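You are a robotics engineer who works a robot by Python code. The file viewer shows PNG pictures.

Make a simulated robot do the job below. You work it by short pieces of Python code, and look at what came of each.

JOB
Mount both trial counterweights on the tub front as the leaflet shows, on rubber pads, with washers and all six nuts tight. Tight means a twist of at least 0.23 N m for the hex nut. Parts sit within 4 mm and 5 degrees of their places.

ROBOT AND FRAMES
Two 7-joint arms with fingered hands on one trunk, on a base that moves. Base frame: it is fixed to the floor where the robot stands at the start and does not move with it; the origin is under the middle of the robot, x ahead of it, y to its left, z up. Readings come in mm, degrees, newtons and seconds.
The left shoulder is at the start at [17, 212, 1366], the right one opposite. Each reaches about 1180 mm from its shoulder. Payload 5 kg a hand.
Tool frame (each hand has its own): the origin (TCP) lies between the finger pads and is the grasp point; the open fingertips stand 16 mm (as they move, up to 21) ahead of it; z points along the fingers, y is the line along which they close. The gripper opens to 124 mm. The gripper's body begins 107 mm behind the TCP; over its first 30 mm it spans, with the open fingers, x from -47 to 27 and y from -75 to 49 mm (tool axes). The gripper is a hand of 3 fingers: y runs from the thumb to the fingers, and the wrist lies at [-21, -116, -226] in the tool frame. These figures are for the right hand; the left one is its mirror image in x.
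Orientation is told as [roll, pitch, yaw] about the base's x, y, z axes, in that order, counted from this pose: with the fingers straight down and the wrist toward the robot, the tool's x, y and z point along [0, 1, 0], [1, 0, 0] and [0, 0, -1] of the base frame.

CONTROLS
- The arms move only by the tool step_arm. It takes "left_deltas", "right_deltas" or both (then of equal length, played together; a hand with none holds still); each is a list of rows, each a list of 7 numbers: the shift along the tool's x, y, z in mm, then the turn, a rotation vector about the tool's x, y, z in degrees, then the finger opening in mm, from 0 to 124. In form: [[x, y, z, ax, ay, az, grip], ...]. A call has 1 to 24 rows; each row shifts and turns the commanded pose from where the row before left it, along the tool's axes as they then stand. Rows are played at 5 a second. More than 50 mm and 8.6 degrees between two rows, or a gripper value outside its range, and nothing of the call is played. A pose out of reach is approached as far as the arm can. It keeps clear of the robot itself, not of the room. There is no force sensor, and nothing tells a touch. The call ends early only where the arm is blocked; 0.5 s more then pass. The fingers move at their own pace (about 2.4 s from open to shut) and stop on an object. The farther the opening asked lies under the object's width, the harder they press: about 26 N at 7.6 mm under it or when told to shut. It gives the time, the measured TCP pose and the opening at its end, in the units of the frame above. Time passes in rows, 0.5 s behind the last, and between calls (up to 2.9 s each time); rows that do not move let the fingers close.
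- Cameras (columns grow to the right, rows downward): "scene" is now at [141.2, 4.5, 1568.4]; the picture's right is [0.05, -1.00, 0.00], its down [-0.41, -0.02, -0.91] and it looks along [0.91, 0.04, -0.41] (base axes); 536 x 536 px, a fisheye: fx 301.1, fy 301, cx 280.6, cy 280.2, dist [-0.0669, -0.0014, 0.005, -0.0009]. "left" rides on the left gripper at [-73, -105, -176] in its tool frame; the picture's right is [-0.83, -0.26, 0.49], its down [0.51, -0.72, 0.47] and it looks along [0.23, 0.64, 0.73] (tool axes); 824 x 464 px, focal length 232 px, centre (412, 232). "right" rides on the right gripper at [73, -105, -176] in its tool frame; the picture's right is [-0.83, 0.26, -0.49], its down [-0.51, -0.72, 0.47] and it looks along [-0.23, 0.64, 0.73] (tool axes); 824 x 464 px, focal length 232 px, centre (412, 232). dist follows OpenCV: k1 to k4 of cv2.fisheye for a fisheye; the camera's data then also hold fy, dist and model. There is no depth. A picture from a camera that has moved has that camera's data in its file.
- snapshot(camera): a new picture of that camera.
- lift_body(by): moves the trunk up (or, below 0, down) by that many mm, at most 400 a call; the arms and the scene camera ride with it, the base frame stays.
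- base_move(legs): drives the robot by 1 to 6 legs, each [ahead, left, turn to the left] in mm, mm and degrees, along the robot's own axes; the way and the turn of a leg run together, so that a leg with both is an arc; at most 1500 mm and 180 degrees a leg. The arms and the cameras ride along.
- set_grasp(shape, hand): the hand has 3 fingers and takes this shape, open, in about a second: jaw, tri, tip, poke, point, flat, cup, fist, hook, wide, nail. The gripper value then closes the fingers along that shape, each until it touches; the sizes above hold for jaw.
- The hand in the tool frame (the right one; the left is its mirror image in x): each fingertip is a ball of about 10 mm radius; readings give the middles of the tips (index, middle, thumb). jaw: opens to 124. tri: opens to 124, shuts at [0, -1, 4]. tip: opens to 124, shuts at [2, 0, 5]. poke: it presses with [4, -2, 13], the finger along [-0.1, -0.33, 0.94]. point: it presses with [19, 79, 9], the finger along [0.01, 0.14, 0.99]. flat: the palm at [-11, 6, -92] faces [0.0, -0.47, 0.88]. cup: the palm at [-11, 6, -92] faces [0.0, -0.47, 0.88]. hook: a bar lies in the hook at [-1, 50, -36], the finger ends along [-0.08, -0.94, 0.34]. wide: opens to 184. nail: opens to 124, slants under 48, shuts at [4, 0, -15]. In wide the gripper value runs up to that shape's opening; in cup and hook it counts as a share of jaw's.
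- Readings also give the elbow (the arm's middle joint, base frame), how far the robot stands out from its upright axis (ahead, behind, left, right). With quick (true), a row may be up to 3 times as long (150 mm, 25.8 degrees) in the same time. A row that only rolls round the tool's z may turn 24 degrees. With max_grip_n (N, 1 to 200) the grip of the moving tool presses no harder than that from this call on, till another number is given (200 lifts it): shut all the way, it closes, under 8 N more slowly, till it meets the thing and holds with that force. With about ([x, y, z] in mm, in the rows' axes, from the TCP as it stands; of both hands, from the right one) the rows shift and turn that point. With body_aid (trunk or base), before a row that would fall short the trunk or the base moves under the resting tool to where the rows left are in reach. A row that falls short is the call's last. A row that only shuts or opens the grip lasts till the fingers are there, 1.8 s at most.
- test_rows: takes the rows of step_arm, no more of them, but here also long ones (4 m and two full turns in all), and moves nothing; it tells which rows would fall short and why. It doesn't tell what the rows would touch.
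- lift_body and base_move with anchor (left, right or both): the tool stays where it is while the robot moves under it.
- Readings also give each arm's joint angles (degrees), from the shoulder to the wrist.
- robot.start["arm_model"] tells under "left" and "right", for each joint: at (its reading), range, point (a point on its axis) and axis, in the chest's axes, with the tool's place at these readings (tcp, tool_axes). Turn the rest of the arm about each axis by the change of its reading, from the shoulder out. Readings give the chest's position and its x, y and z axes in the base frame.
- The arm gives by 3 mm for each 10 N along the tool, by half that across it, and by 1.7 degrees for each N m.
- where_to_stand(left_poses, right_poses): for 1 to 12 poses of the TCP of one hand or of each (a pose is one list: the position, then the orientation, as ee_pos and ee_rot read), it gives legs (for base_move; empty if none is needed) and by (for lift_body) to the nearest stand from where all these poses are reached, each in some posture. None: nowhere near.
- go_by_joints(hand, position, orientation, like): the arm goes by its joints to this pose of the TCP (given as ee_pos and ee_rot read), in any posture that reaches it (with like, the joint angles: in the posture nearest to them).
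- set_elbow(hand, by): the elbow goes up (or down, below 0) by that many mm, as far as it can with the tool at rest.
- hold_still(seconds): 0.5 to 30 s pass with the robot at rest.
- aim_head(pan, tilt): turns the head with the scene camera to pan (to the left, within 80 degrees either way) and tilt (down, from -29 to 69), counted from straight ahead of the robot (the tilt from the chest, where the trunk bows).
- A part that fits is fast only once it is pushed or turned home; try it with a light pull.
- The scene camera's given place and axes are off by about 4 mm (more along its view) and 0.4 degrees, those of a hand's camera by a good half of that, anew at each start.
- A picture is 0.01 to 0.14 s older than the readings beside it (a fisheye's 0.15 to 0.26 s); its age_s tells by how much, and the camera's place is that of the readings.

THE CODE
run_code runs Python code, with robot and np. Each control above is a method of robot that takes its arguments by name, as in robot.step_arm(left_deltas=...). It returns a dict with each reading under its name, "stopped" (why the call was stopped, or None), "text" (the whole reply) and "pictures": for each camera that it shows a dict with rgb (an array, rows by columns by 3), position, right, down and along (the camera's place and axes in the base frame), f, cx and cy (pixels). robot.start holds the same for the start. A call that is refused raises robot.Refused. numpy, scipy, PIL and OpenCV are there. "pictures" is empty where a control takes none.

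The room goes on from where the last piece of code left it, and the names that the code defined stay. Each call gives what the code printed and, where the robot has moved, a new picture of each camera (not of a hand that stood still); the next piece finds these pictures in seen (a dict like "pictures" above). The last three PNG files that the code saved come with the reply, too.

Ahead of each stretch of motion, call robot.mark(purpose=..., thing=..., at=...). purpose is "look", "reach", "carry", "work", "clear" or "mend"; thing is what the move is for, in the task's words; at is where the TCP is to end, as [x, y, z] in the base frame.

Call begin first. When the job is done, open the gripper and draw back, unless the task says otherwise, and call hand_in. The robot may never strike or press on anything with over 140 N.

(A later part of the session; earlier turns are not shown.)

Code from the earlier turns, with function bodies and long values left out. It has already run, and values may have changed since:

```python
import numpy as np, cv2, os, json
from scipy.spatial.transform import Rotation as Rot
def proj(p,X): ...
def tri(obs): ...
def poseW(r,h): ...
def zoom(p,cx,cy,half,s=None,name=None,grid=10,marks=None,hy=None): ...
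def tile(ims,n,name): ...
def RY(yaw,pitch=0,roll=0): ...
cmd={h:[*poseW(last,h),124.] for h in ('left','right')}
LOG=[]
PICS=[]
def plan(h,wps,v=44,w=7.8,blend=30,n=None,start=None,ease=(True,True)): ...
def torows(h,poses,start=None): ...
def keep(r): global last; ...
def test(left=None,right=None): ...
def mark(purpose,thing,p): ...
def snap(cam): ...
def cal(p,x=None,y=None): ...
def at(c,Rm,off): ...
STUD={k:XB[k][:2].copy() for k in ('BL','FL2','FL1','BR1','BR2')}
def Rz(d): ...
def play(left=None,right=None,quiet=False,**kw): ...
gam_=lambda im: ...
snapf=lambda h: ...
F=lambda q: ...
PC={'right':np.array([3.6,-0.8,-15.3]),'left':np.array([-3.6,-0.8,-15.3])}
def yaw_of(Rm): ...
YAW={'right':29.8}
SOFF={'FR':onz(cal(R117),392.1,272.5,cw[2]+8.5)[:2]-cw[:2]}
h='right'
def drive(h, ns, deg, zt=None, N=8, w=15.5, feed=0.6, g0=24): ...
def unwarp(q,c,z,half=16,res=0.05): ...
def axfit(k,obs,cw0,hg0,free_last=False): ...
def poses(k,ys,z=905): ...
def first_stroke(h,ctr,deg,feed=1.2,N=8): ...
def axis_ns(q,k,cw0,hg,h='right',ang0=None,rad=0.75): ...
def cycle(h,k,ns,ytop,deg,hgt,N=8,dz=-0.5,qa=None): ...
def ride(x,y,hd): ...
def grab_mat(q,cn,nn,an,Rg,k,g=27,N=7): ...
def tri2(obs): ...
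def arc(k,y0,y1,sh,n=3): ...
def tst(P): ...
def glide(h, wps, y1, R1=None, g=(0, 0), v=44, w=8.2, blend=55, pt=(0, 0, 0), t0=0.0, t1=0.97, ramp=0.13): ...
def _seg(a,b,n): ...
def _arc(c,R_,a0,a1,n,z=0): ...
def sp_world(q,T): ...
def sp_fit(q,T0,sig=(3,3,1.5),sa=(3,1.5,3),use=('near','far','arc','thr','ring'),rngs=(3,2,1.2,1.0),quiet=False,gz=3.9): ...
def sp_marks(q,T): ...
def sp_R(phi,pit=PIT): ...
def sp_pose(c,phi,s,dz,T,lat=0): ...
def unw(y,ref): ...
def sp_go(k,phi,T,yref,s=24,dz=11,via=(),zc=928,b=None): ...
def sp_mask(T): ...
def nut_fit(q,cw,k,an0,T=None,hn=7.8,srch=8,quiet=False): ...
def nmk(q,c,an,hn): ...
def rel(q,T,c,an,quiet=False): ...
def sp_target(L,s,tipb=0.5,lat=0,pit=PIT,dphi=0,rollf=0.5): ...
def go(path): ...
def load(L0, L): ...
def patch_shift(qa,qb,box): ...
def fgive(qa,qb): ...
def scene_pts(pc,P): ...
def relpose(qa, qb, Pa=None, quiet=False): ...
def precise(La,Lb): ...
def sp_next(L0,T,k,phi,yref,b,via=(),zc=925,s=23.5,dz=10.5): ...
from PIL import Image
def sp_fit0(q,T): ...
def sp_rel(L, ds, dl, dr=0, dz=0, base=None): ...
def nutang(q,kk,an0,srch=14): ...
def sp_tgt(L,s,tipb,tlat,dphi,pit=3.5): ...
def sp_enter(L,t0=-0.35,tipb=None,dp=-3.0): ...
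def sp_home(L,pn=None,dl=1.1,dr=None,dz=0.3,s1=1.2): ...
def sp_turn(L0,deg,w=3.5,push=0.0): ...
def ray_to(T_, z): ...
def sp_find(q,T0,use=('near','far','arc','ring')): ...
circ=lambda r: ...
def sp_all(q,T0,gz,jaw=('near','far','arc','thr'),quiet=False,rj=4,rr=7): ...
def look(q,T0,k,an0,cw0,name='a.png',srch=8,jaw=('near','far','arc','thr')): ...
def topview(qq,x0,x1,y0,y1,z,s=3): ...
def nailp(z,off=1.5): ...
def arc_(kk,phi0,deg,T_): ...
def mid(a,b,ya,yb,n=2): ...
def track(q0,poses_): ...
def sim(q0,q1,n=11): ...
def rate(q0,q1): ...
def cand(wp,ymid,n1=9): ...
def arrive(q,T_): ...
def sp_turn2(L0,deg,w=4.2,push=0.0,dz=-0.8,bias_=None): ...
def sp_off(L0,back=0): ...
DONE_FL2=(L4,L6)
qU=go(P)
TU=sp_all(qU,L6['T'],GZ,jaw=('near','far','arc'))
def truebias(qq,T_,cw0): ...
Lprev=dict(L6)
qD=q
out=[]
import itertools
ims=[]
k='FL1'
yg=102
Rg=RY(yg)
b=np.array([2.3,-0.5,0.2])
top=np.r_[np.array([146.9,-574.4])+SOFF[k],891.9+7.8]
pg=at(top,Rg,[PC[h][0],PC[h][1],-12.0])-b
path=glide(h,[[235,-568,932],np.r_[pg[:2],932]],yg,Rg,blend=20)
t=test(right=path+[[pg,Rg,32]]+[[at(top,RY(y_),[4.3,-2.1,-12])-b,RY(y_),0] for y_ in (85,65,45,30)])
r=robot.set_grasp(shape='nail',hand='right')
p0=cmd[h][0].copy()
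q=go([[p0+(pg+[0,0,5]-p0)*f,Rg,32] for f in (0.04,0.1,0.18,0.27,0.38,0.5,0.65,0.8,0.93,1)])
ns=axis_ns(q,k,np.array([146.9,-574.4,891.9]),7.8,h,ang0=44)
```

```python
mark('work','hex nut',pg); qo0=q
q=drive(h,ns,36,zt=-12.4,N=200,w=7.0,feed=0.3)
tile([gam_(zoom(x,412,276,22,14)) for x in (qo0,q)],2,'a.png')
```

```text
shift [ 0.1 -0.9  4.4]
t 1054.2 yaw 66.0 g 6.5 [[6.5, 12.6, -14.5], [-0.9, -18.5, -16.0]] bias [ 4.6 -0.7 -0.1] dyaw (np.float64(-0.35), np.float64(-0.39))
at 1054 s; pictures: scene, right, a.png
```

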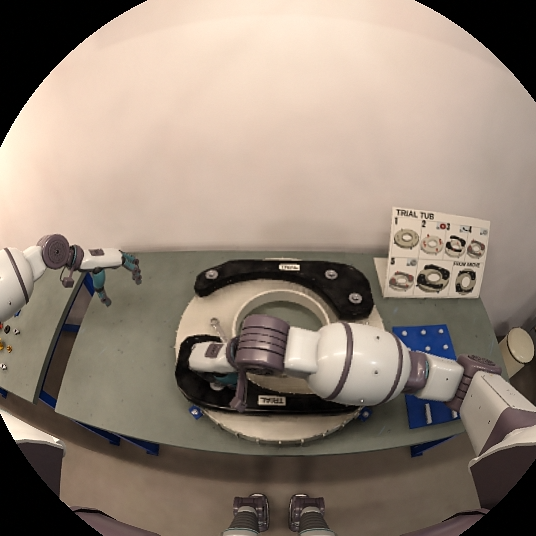

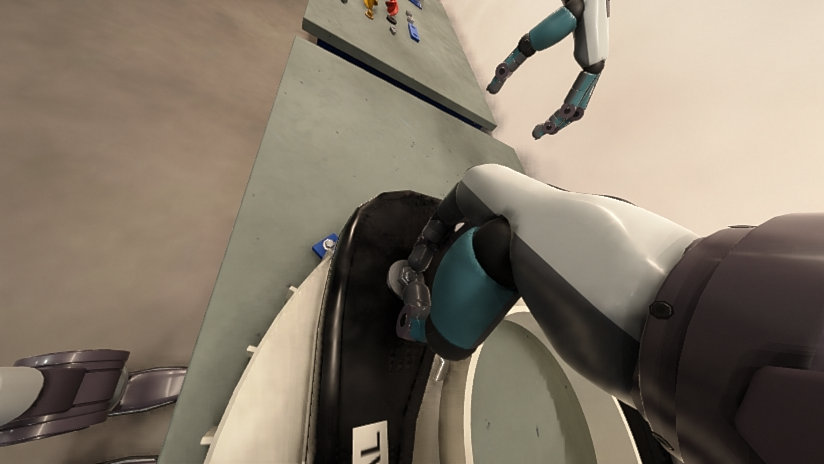

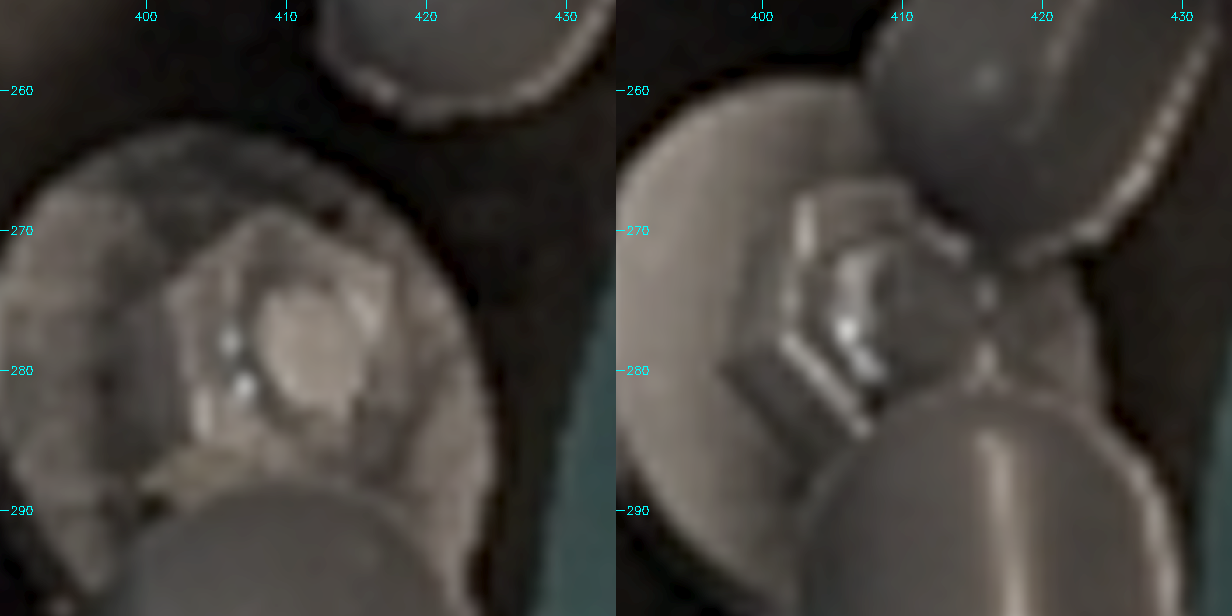

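```python
n1=axis_ns(q,k,ns['cw'],7.8,h,rad=1.0); print(n1['ct'])
tile([n1['im'],cv2.resize(unwarp(q,n1['cw'],899.7),(616,616)),cv2.resize(unwarp(qo0,ns['cw'],899.7),(616,616))],3,'a.png')
```

```text
nut top over washer 7.0 side 0.07 flats 45.0 in tool [7.2, -2.8, -11.3] rel -20.6 score 0.48
[  7.2  -2.8 -12.1]
at 1054 s; pictures: a.png
```

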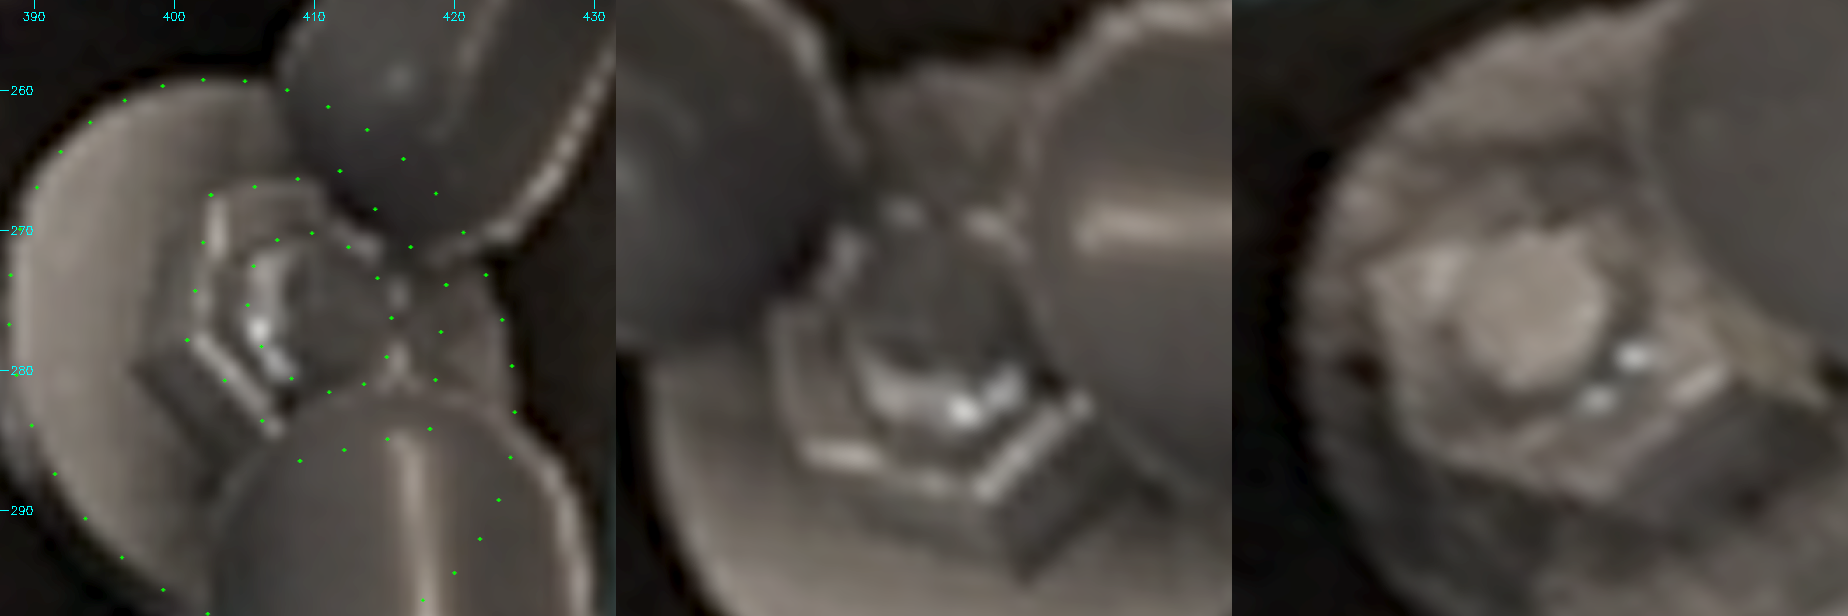

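```python
for l in LOG:
    if any(abs(l['t']-t_)<0.05 for t_ in (503.9,505.1,505.8,507.4,508.8,510.1,511.2,512.2,586.8,594.5,595.7,599.9,659.6,670.2,742.7,756.3,808.5,820.7,833.6,901.2,913.0,1051.4,1054.2)) and 'right_fingertips' in l:
        ft=l['right_fingertips']; print(l['t'],round(yaw_of(poseW(l,h)[1]),1),round(poseW(l,h)[0][2],1),l['right_grip_width'],ft[0],ft[2],'dx',round(ft[0][0]-ft[2][0],1))
ims=[]
for t_ in (670.2,674.1,756.3,757.9,820.7,826.7,833.6,834.9,901.2,907.1,913.0,914.5):
    x=[y for y in PICS if y['cam']=='right' and abs(y['read']['t']-t_)<0.05][-1]; im=np.ascontiguousarray(gam_(zoom(x,412,276,22,7,grid=None))); cv2.putText(im,'%.1f y%d'%(t_,round(yaw_of(poseW(x['read'],'right')[1]))),(5,20),0,0.6,(0,255,0),2); ims.append(im)
tile(ims,6,'a.png')
```

```text
503.9 69.9 888.5 10.7 [5.8, 12.9, -14.3] [2.1, -19.7, -16.6] dx 3.7
505.1 45.2 886.9 11.4 [5.8, 12.9, -14.3] [3.4, -21.7, -16.5] dx 2.4
505.8 45.1 887.3 14.9 [6.1, 15.1, -14.8] [1.9, -22.2, -16.9] dx 4.2
507.4 19.9 887.0 28.3 [4.2, 24.0, -14.3] [3.2, -24.3, -16.1] dx 1.0
508.8 19.9 887.3 7.6 [5.5, 12.6, -13.5] [3.1, -15.6, -17.4] dx 2.4
510.1 5.5 887.7 6.3 [6.1, 13.4, -13.0] [1.4, -16.6, -15.9] dx 4.7
511.2 -4.3 888.6 6.2 [6.1, 13.4, -13.0] [1.4, -16.6, -15.9] dx 4.7
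512.2 -14.2 888.7 5.5 [6.1, 13.4, -13.0] [1.4, -16.6, -15.9] dx 4.7
586.8 -53.7 890.7 9.6 [6.0, 12.3, -15.2] [2.6, -17.7, -16.4] dx 3.4
594.5 29.6 887.6 8.1 [6.4, 12.8, -14.4] [0.1, -18.5, -16.0] dx 6.3
595.7 9.2 889.8 8.2 [7.2, 13.1, -14.2] [2.1, -18.7, -15.1] dx 5.1
599.9 24.8 889.4 8.7 [12.0, 13.0, -13.5] [1.0, -16.5, -16.7] dx 11.0
659.6 -128.1 888.6 10.9 [5.7, 13.4, -14.3] [1.9, -17.4, -17.1] dx 3.8
670.2 -128.2 890.1 10.6 [6.2, 12.5, -14.3] [1.4, -19.0, -17.1] dx 4.8
742.7 -70.0 889.7 10.8 [5.5, 13.1, -13.7] [1.8, -17.2, -16.6] dx 3.7
756.3 -39.7 891.2 9.9 [6.3, 12.8, -13.7] [2.0, -20.1, -15.6] dx 4.3
808.5 -59.6 889.9 10.6 [5.9, 14.1, -14.2] [2.6, -17.8, -17.2] dx 3.3
820.7 -59.3 887.3 10.5 [6.2, 14.0, -14.1] [2.2, -19.0, -16.8] dx 4.0
833.6 -29.2 888.5 6.0 [5.3, 11.9, -13.5] [0.0, -19.2, -15.7] dx 5.3
901.2 -105.0 891.7 9.5 [5.7, 13.0, -13.8] [1.9, -17.9, -16.0] dx 3.8
913.0 -74.7 890.1 9.9 [6.4, 13.7, -13.6] [0.7, -18.2, -15.9] dx 5.7
1051.4 101.6 892.3 30.9 [3.9, 25.2, -14.1] [2.7, -26.4, -16.8] dx 1.2
1054.2 65.7 887.9 6.5 [6.5, 12.6, -14.5] [-0.9, -18.5, -16.0] dx 7.4
at 1054 s; pictures: a.png
```

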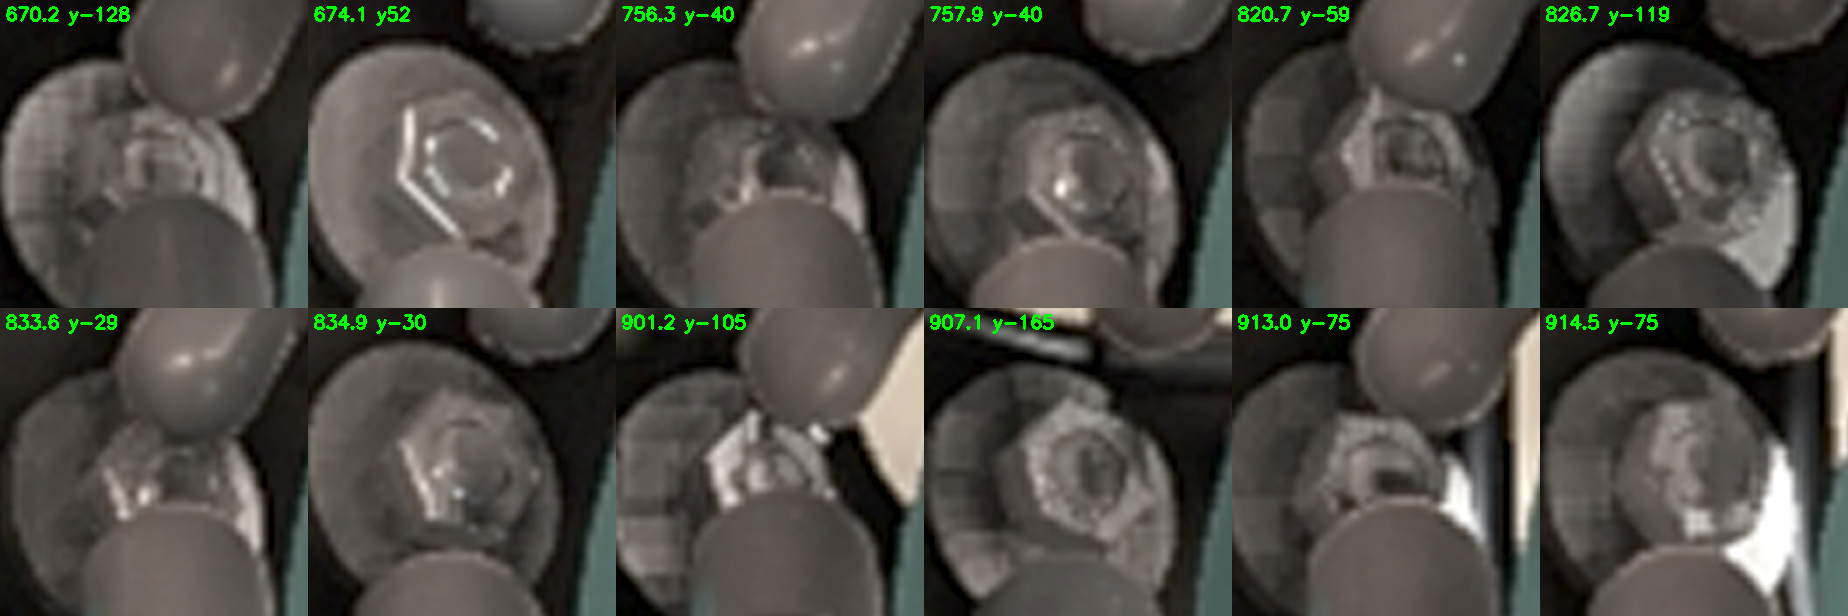

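```python
save=cmd[h]; y_=YAW[h]
cmd[h]=[qU['cmd'][0].copy(),qU['cmd'][1].copy(),0]; off=sp_off(Lprev); cmd[h]=off[-1]; YAW[h]=28.4; bb=np.array([2.8,-0.8,0.0])
c=np.r_[STUD['FL1']+SOFF['FL1']*0.5,891.9]; p1,R1=sp_pose(c,192,24,14.5,TU); p1=p1-bb; y1=unw(yaw_of(R1),90); p0=cmd[h][0]; d=p1-p0; d[2]=0; L=np.linalg.norm(d); d/=L
pth=glide(h,[np.r_[(p0+d*min(6,L*.1))[:2],924],np.r_[(p1-d*min(10,L*.1))[:2],925],p1],y1,R1,v=40,blend=22,t0=0.12,t1=0.86)
cmd[h]=save; YAW[h]=y_
for p_,R_,_ in [off[-1]]+pth:
    o=p_+[2,-0.6,-1]+R_@TU[0]; Rw=R_@TU[1]; rel_=(np.r_[STUD['FL2'],901]-o)@Rw; print(np.round(p_),'stud of FL2 in the jaw frame',np.round(rel_[:2]),'tip bottom over stud tip',round((o+Rw@[12.9,0,-6.3])[2]-2.5-901,1))
```

```text
[ 289. -603.  918.] stud of FL2 in the jaw frame [21. -3.] tip bottom over stud tip -2.8
[ 288. -602.  920.] stud of FL2 in the jaw frame [20. -3.] tip bottom over stud tip -0.7
[ 285. -599.  923.] stud of FL2 in the jaw frame [16. -5.] tip bottom over stud tip 1.9
[ 280. -595.  924.] stud of FL2 in the jaw frame [  7. -16.] tip bottom over stud tip 2.8
[ 276. -592.  924.] stud of FL2 in the jaw frame [ -5. -27.] tip bottom over stud tip 3.1
[ 271. -588.  924.] stud of FL2 in the jaw frame [-18. -36.] tip bottom over stud tip 3.2
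[ 267. -584.  925.] stud of FL2 in the jaw frame [-32. -41.] tip bottom over stud tip 3.0
[ 262. -580.  924.] stud of FL2 in the jaw frame [-45. -44.] tip bottom over stud tip 2.6
[ 258. -576.  924.] stud of FL2 in the jaw frame [-59. -44.] tip bottom over stud tip 1.7
[ 254. -572.  922.] stud of FL2 in the jaw frame [-71. -42.] tip bottom over stud tip -0.5
[ 252. -571.  918.] stud of FL2 in the jaw frame [-75. -40.] tip bottom over stud tip -4.2
[ 251. -570.  916.] stud of FL2 in the jaw frame [-76. -40.] tip bottom over stud tip -6.0
at 1054 s; pictures: none, as the robot has not moved
```

```python
tile([topview(qo0,160,460,-690,-440,z_,3) for z_ in (843,877)],2,'a.png')
tile([topview(qD,160,460,-690,-440,885,3),topview(DONE_FL2[1]['q'],160,460,-690,-440,885,3)],2,'b.png')
ql=snapf('left'); pc=cal(qo0)
print(tri([(pc,530.3,371.5),(cal(ql),*proj(cal(ql),[355.5,-535,843]))]))
```

```text
(array([ 354.5, -531.9,  847.2]), [array([-0.7, -0.5]), array([-0.4, -0.4])])
at 1054 s; pictures: a.png, b.png
```

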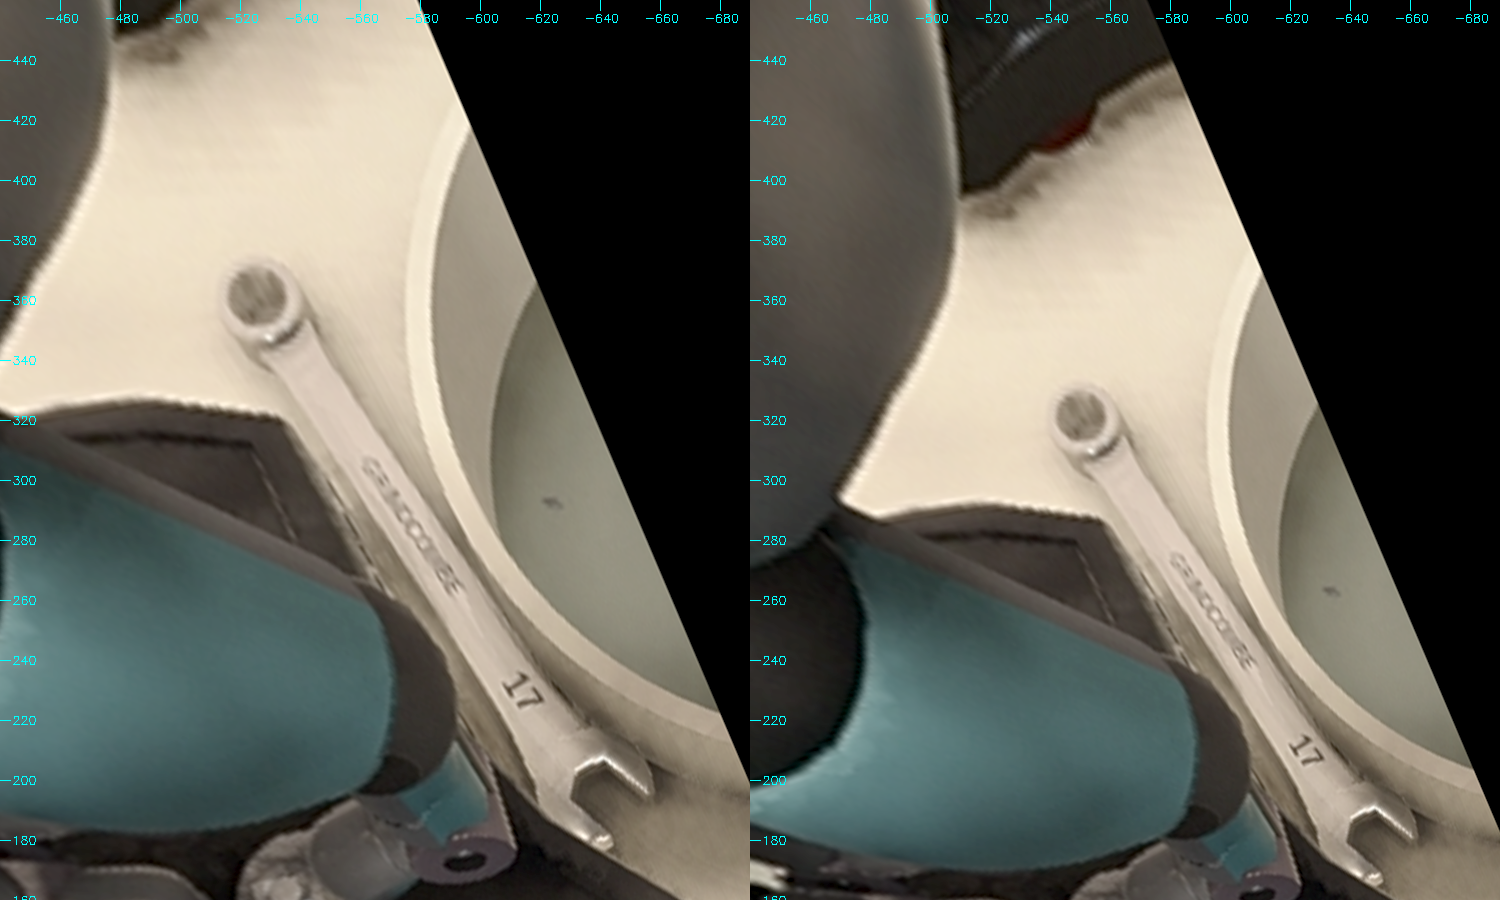

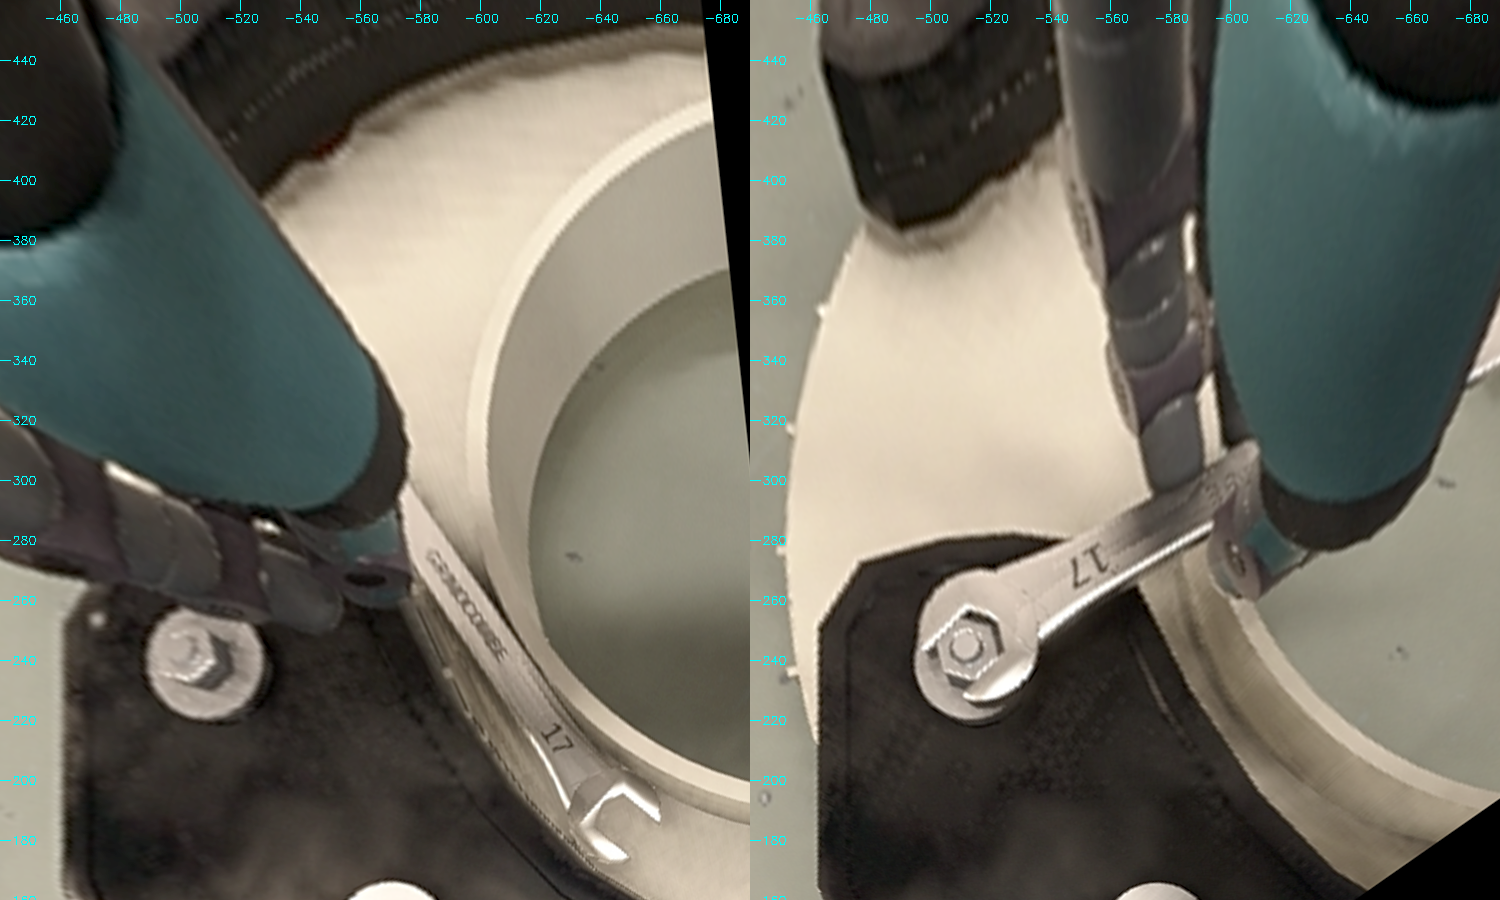

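```python
RING=np.array([355.0,-531.0,847.5]); yg=124.5; Rg=RY(yg); b=np.array([2.5,-0.8,0.2]); PN=np.array([4.0,-1.2,-15.3])
pg=at(RING,Rg,PN)-b; ph=pg+[0,0,24]
p0,R_0=cmd[h][0].copy(),cmd[h][1]; mark('clear','hex nut',p0+[0,0,25])
play(right=[[p0,R_0,32],[p0+[0,0,6],R_0,33],[p0+[0,0,18],R_0,33]],quiet=True)
path=glide(h,[p0+[8,0,30],[ph[0]-15,ph[1],918],ph],yg,Rg,g=(33,34),blend=25,t0=0.05,t1=0.7)
def sp_pull(ring0,phi0,roll=-40,ring1=(452,-482,888.8+10+3.5),n=14):
    # poses of the spanner (ring's top centre, axes: x toward the jaw) from the channel to the lean on the back weight's tip
    out=[]; C0=np.array([322,-720.]); J0=ring0[:2]+189.7*Rz(phi0)[:2,0]; a0=np.arctan2(*(J0-C0)[::-1]); r0=np.linalg.norm(J0-C0)
    Lh=np.sqrt(189.7**2-(ring1[2]-ring0[2])**2); aa_=np.radians(np.linspace(90,115,251)); Jc=C0+150.5*np.c_[np.cos(aa_),np.sin(aa_)]; i=np.argmin(abs(np.linalg.norm(Jc-ring1[:2],axis=1)-Lh)); a1=aa_[i]; phi1=np.degrees(np.arctan2(*(Jc[i]-ring1[:2])[::-1]))%360
    sm=lambda x:np.clip(x,0,1)**2*(3-2*np.clip(x,0,1))
    for t in np.linspace(0,1,n+1)[1:]:
        f=sm((t-0.25)/0.68); lift=(ring1[2]+9-ring0[2])*sm(t/0.42)-9*sm((t-0.86)/0.14); ro=roll*(sm((t-0.06)/0.3)-sm((t-0.66)/0.3))
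        a=a0+(a1-a0)*f; J=C0+(r0+(150.5-r0)*f**2)*np.array([np.cos(a),np.sin(a)]); ph_=phi0+(phi1-phi0)*f; rise=lift-17*abs(np.sin(np.radians(ro)))*0.9
        el=np.degrees(np.arcsin(max(rise,0)/189.7)); Rs=sp_R(ph_,el)@Rot.from_rotvec([ro,0,0],degrees=True).as_matrix()
        out.append((np.r_[J-189.7*np.cos(np.radians(el))*Rz(ph_)[:2,0],ring0[2]+lift],Rs))
    return out
for ro in (-40,40):
    S=sp_pull(RING,214.5,roll=ro); Rrel=sp_R(214.5,0).T@Rg; PP=[[at(c_,Rs@Rrel,PN)-b,Rs@Rrel,0] for c_,Rs in S]
    print(ro,'hand top leans to',np.round(-PP[6][1][:,2],2)); print(robot.test_rows(right_deltas=torows(h,path[::-1][::3][::-1]+[[pg,Rg,34]]+PP))['text'].split('\n')[0][:200])
print(np.round([c_ for c_,_ in S]))
t=test(right=path); assert 'every row' in t['text']
mark('mend','spanner',pg); q=go(path)
tile([topview(q,300,410,-590,-480,847.5,7),topview(snapf('left'),300,410,-590,-480,847.5,7)],2,'a.png'); print(np.round(poseW(q['read'],h)[0]+Rg@PN,1))
```

```text
-40 hand top leans to [ 0.2 -0.7  0.7]
every row is in reach
40 hand top leans to [-0.5  0.4  0.7]
every row is in reach
[[ 355. -531.  852.]
 [ 355. -531.  865.]
 [ 353. -532.  880.]
 [ 352. -533.  896.]
 [ 355. -529.  907.]
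 [ 362. -521.  911.]
 [ 374. -512.  911.]
 [ 390. -502.  911.]
 [ 406. -494.  911.]
 [ 423. -488.  911.]
 [ 437. -485.  911.]
 [ 446. -483.  911.]
 [ 451. -483.  907.]
 [ 452. -482.  902.]]
13 rows: every row is in reach
right fingertips at the last pose, as now bent (base frame): [[1138.0, -266.0, 871.0], [1173.0, -258.0, 914.0], [1191.0, -279.0, 873.0]]
t 1059.2 yaw 124.5 g 33.5 [[3.8, 26.8, -13.6], [-13.1, -3.8, -57.2], [3.0, -27.7, -16.2]] bias [ 2.1 -0.9 -0.7] dyaw -0.3
[ 354.6 -531.1  870.6]
at 1059 s; pictures: scene, right, a.png
```

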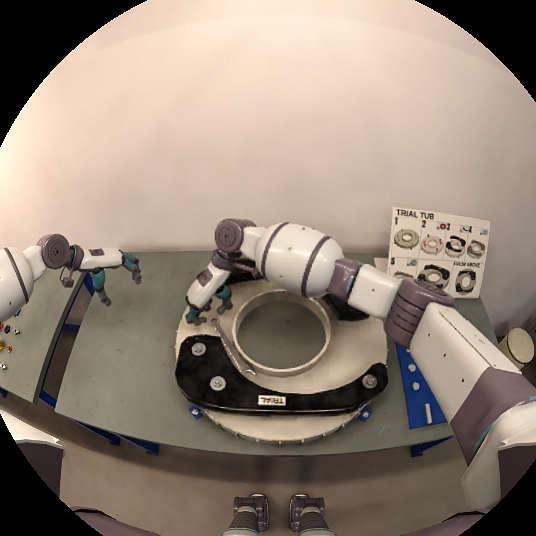

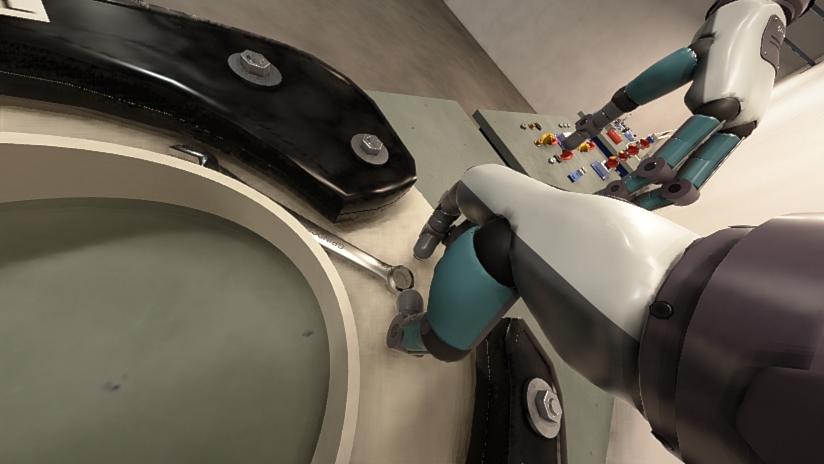

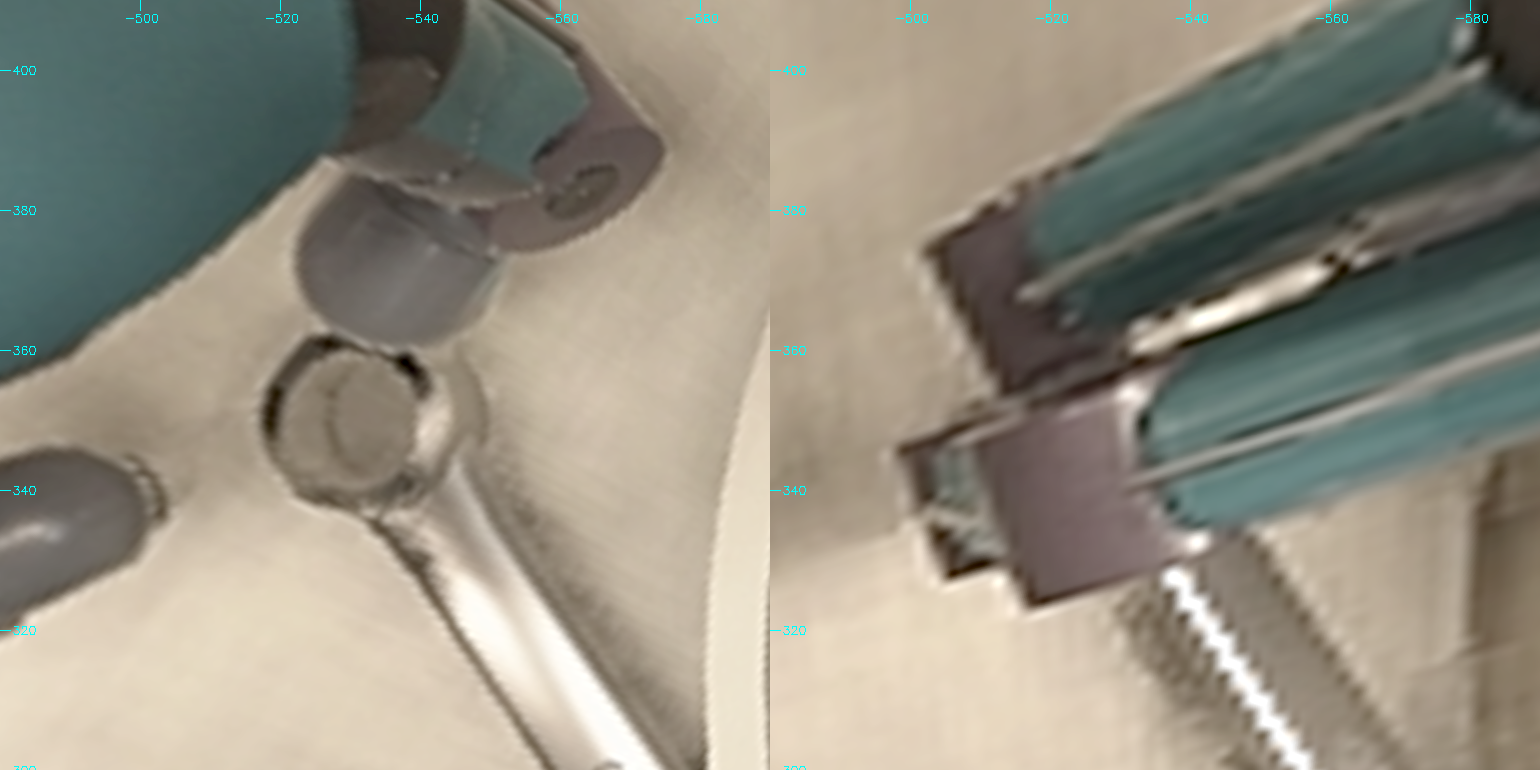

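```python
g1=cmd[h][0]+[-3.9,-1.0,-18.0]
q=go(plan(h,[(g1,Rg,34)],n=4)); pz=poseW(q['read'],h)[0]+Rg@PN; print(np.round(pz,1))
tile([topview(q,300,410,-590,-480,849.3,7),gam_(zoom(q,408,278,55,7))],2,'a.png')
```

```text
t 1060.3 yaw 124.5 g 33.5 [[3.8, 26.8, -13.6], [-13.1, -3.8, -57.2], [3.0, -27.7, -16.2]] bias [ 2.  -1.3 -0.6] dyaw -0.31
[ 350.6 -532.5  852.7]
at 1060 s; pictures: scene, right, a.png
```

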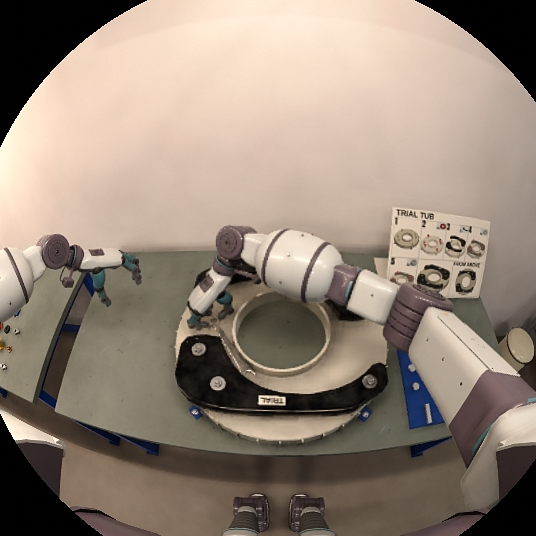

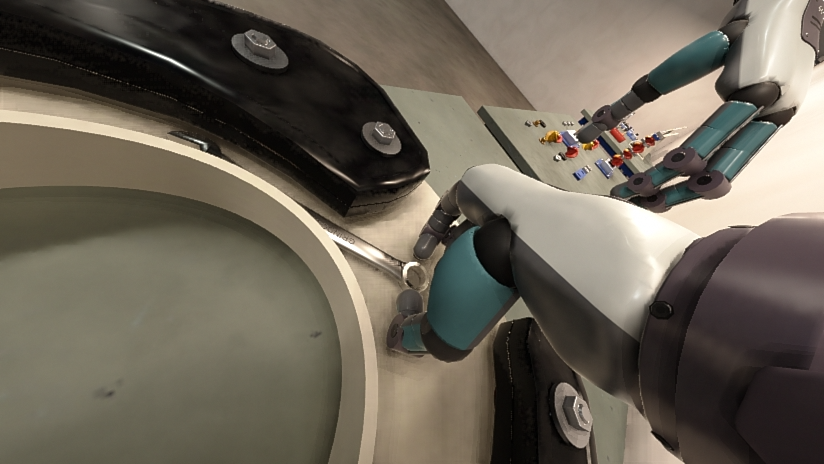

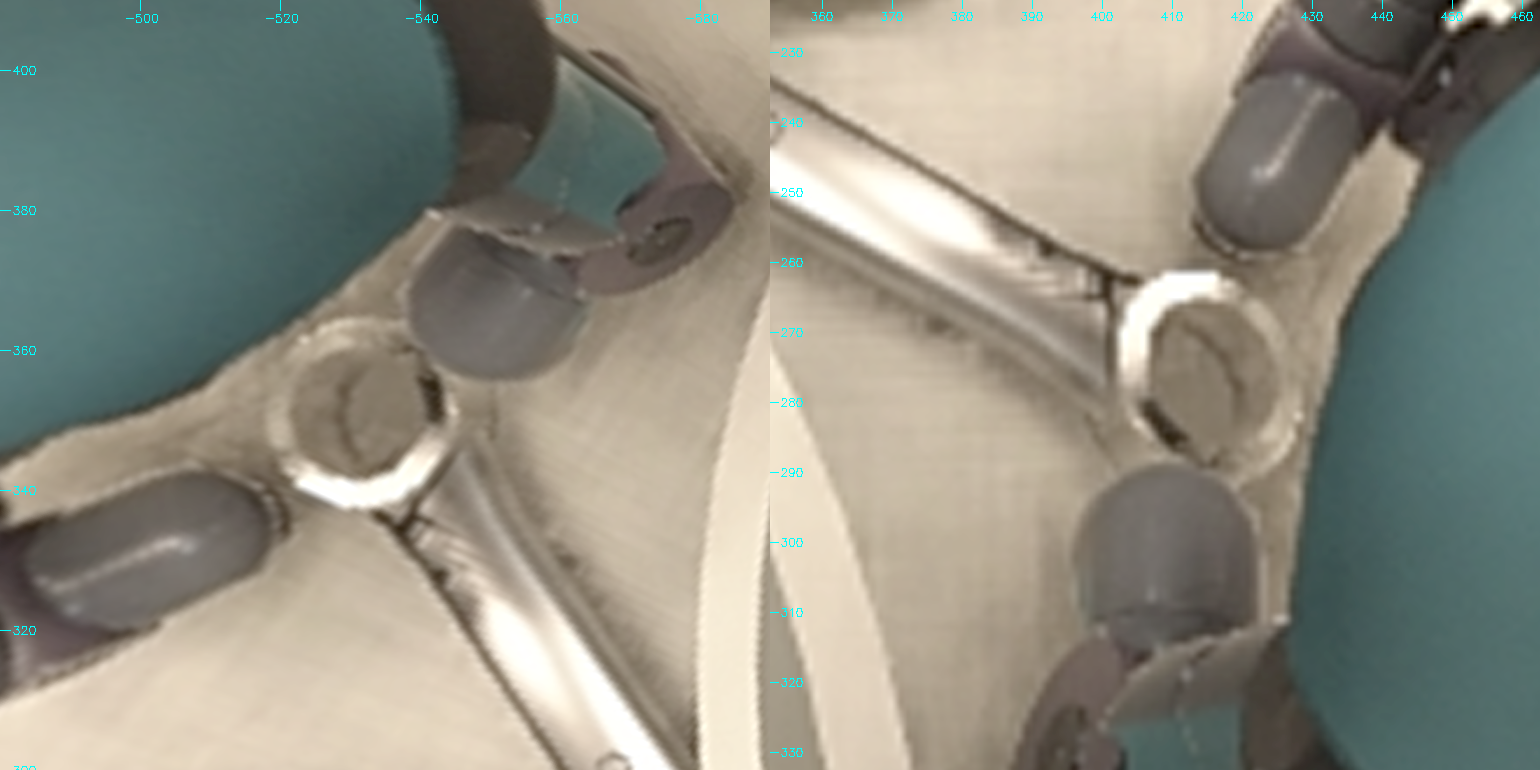

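```python
g2=cmd[h][0]+[0.3,0.2,-4.2]
r=play(right=[[g2+[0,0,1.5],Rg,32],[g2,Rg,31]],quiet=True); print('down',np.round(poseW(r,h)[0]+Rg@PN,1),r['right_fingertips'])
r=play(right=[[g2,Rg,0]],max_grip_n=11,quiet=True); qa=snapf(h); print('shut',r['right_grip_width'],r['right_fingertips'],np.round(poseW(r,h)[0]+Rg@PN,1))
q=go([[g2+[0,0,z],Rg,0] for z in (3,8,12)])
tile([gam_(zoom(x,400,265,60,7,hy=50)) for x in (qa,q)],2,'a.png')
```

```text
down [ 351.  -529.9  850.9] [[3.9, 24.6, -15.4], [-13.1, -3.8, -57.2], [2.9, -26.5, -15.5]]
shut 18.8 [[4.7, 17.9, -15.4], [-13.4, -3.8, -65.8], [3.4, -21.5, -17.2]] [ 351.  -530.4  850.6]
t 1063.5 yaw 124.5 g 18.3 [[4.7, 17.9, -15.4], [-12.9, -2.6, -69.9], [3.4, -21.5, -17.2]] bias [ 4.  -0.5 -0.2] dyaw -0.35
at 1064 s; pictures: scene, right, a.png
```

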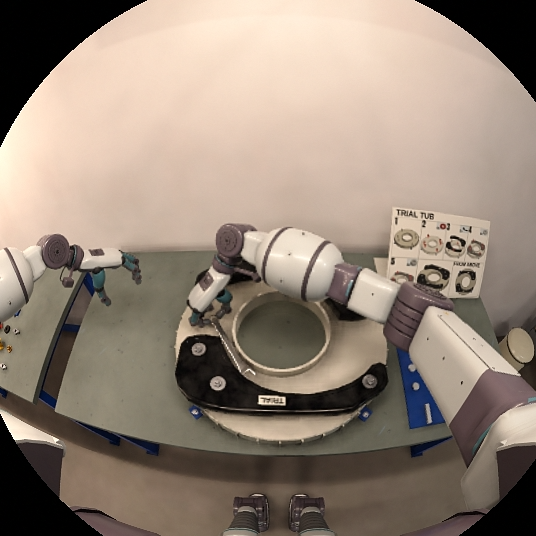

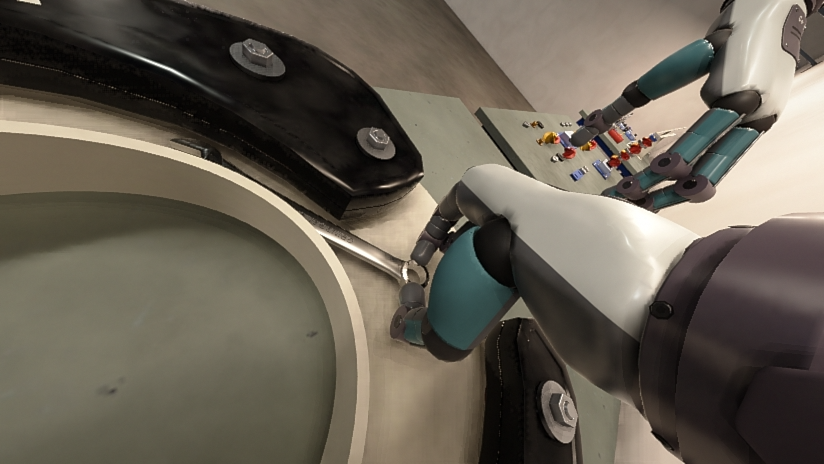

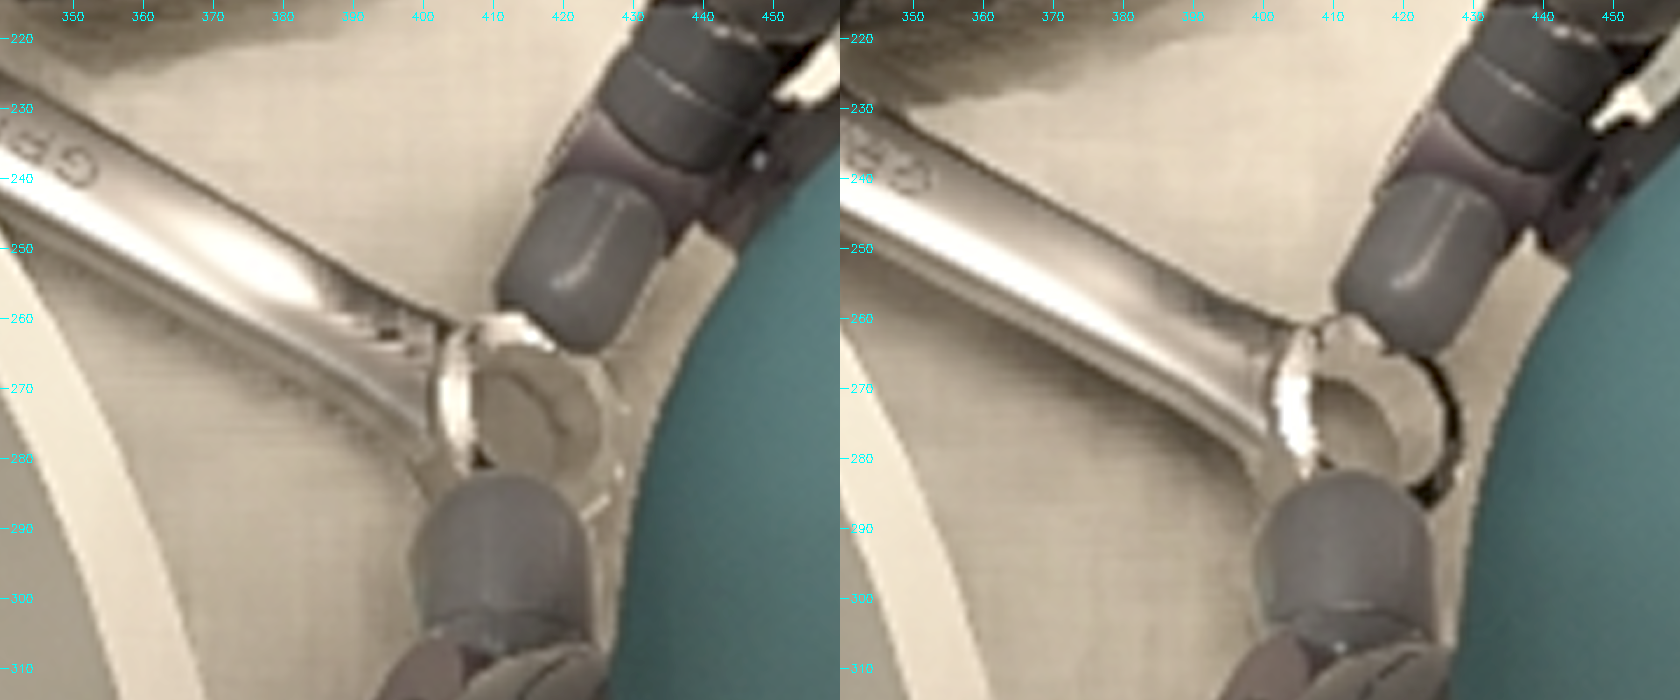

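```python
RING=np.array([351.0,-532.0,849.3]); RT=np.array([4.0,-1.5,-14.0])
S=sp_pull(RING,215.0,roll=40,n=28); Rrel=sp_R(215.0,3.6).T@Rg; b=RING+[0,0,11.2]-(cmd[h][0]+Rg@RT); print('offset',b)
PP=[[at(c_,Rs@Rrel,RT)-b,Rs@Rrel,0] for c_,Rs in S if c_[2]>RING[2]+13 or np.linalg.norm(c_[:2]-RING[:2])>30]
rows=np.array(torows(h,PP)); print(len(PP),np.round(np.linalg.norm(rows[:,3:6],axis=1),1),np.round(np.linalg.norm(rows[:,:3],axis=1)))
print(np.round([c_ for c_,_ in S[-len(PP):]]))
t=test(right=PP); assert 'every row' in t['text']
mark('mend','spanner',PP[-1][0]); q=go(PP[:8])
ql=snapf('left'); tile([gam_(zoom(q,330,240,140,3,hy=110)),gam_(zoom(snap('scene'),235,345,60,7,hy=47))],2,'a.png') if False else Image.fromarray(gam_(zoom(q,330,240,150,5,hy=110))).save('a.png')
```

```text
offset [ 1.9 -0.8  0.7]
25 [7.5 6.6 7.3 7.2 6.3 4.7 2.3 1.  0.4 0.3 0.4 0.4 0.4 0.4 0.4 0.5 2.9 5.1 6.5 7.  6.8 5.7 3.9 1.5 0.5] [ 6.  8.  9.  9.  8.  7.  6.  6.  7.  8.  8.  9.  9. 10. 10.  9.  9.  8.  7.  5.  4.  3.  4.  3.  2.]
[[ 351. -532.  866.]
 [ 350. -533.  873.]
 [ 349. -533.  881.]
 [ 349. -534.  889.]
 [ 348. -534.  896.]
 [ 349. -532.  903.]
 [ 351. -530.  908.]
 [ 354. -526.  911.]
 [ 359. -522.  911.]
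 [ 365. -517.  911.]
 [ 372. -511.  911.]
 [ 379. -506.  911.]
 [ 387. -501.  911.]
 [ 396. -497.  911.]
 [ 405. -493.  911.]
 [ 414. -490.  911.]
 [ 422. -487.  911.]
 [ 430. -485.  911.]
 [ 437. -484.  911.]
 [ 442. -484.  911.]
 [ 446. -483.  911.]
 [ 449. -483.  910.]
 [ 451. -483.  907.]
 [ 452. -482.  904.]
 [ 452. -482.  902.]]
25 rows: every row is in reach
right fingertips at the last pose, as now bent (base frame): [[1189.0, -167.0, 904.0], [1211.0, -169.0, 962.0], [1226.0, -179.0, 906.0]]
t 1065.5 yaw 111.0 g 18.3 [[4.7, 17.9, -15.4], [-12.9, -2.6, -69.9], [3.4, -21.5, -17.2]] bias [ 3.4 -1.1  1.5] dyaw -0.55
at 1066 s; pictures: scene, right, a.png
```

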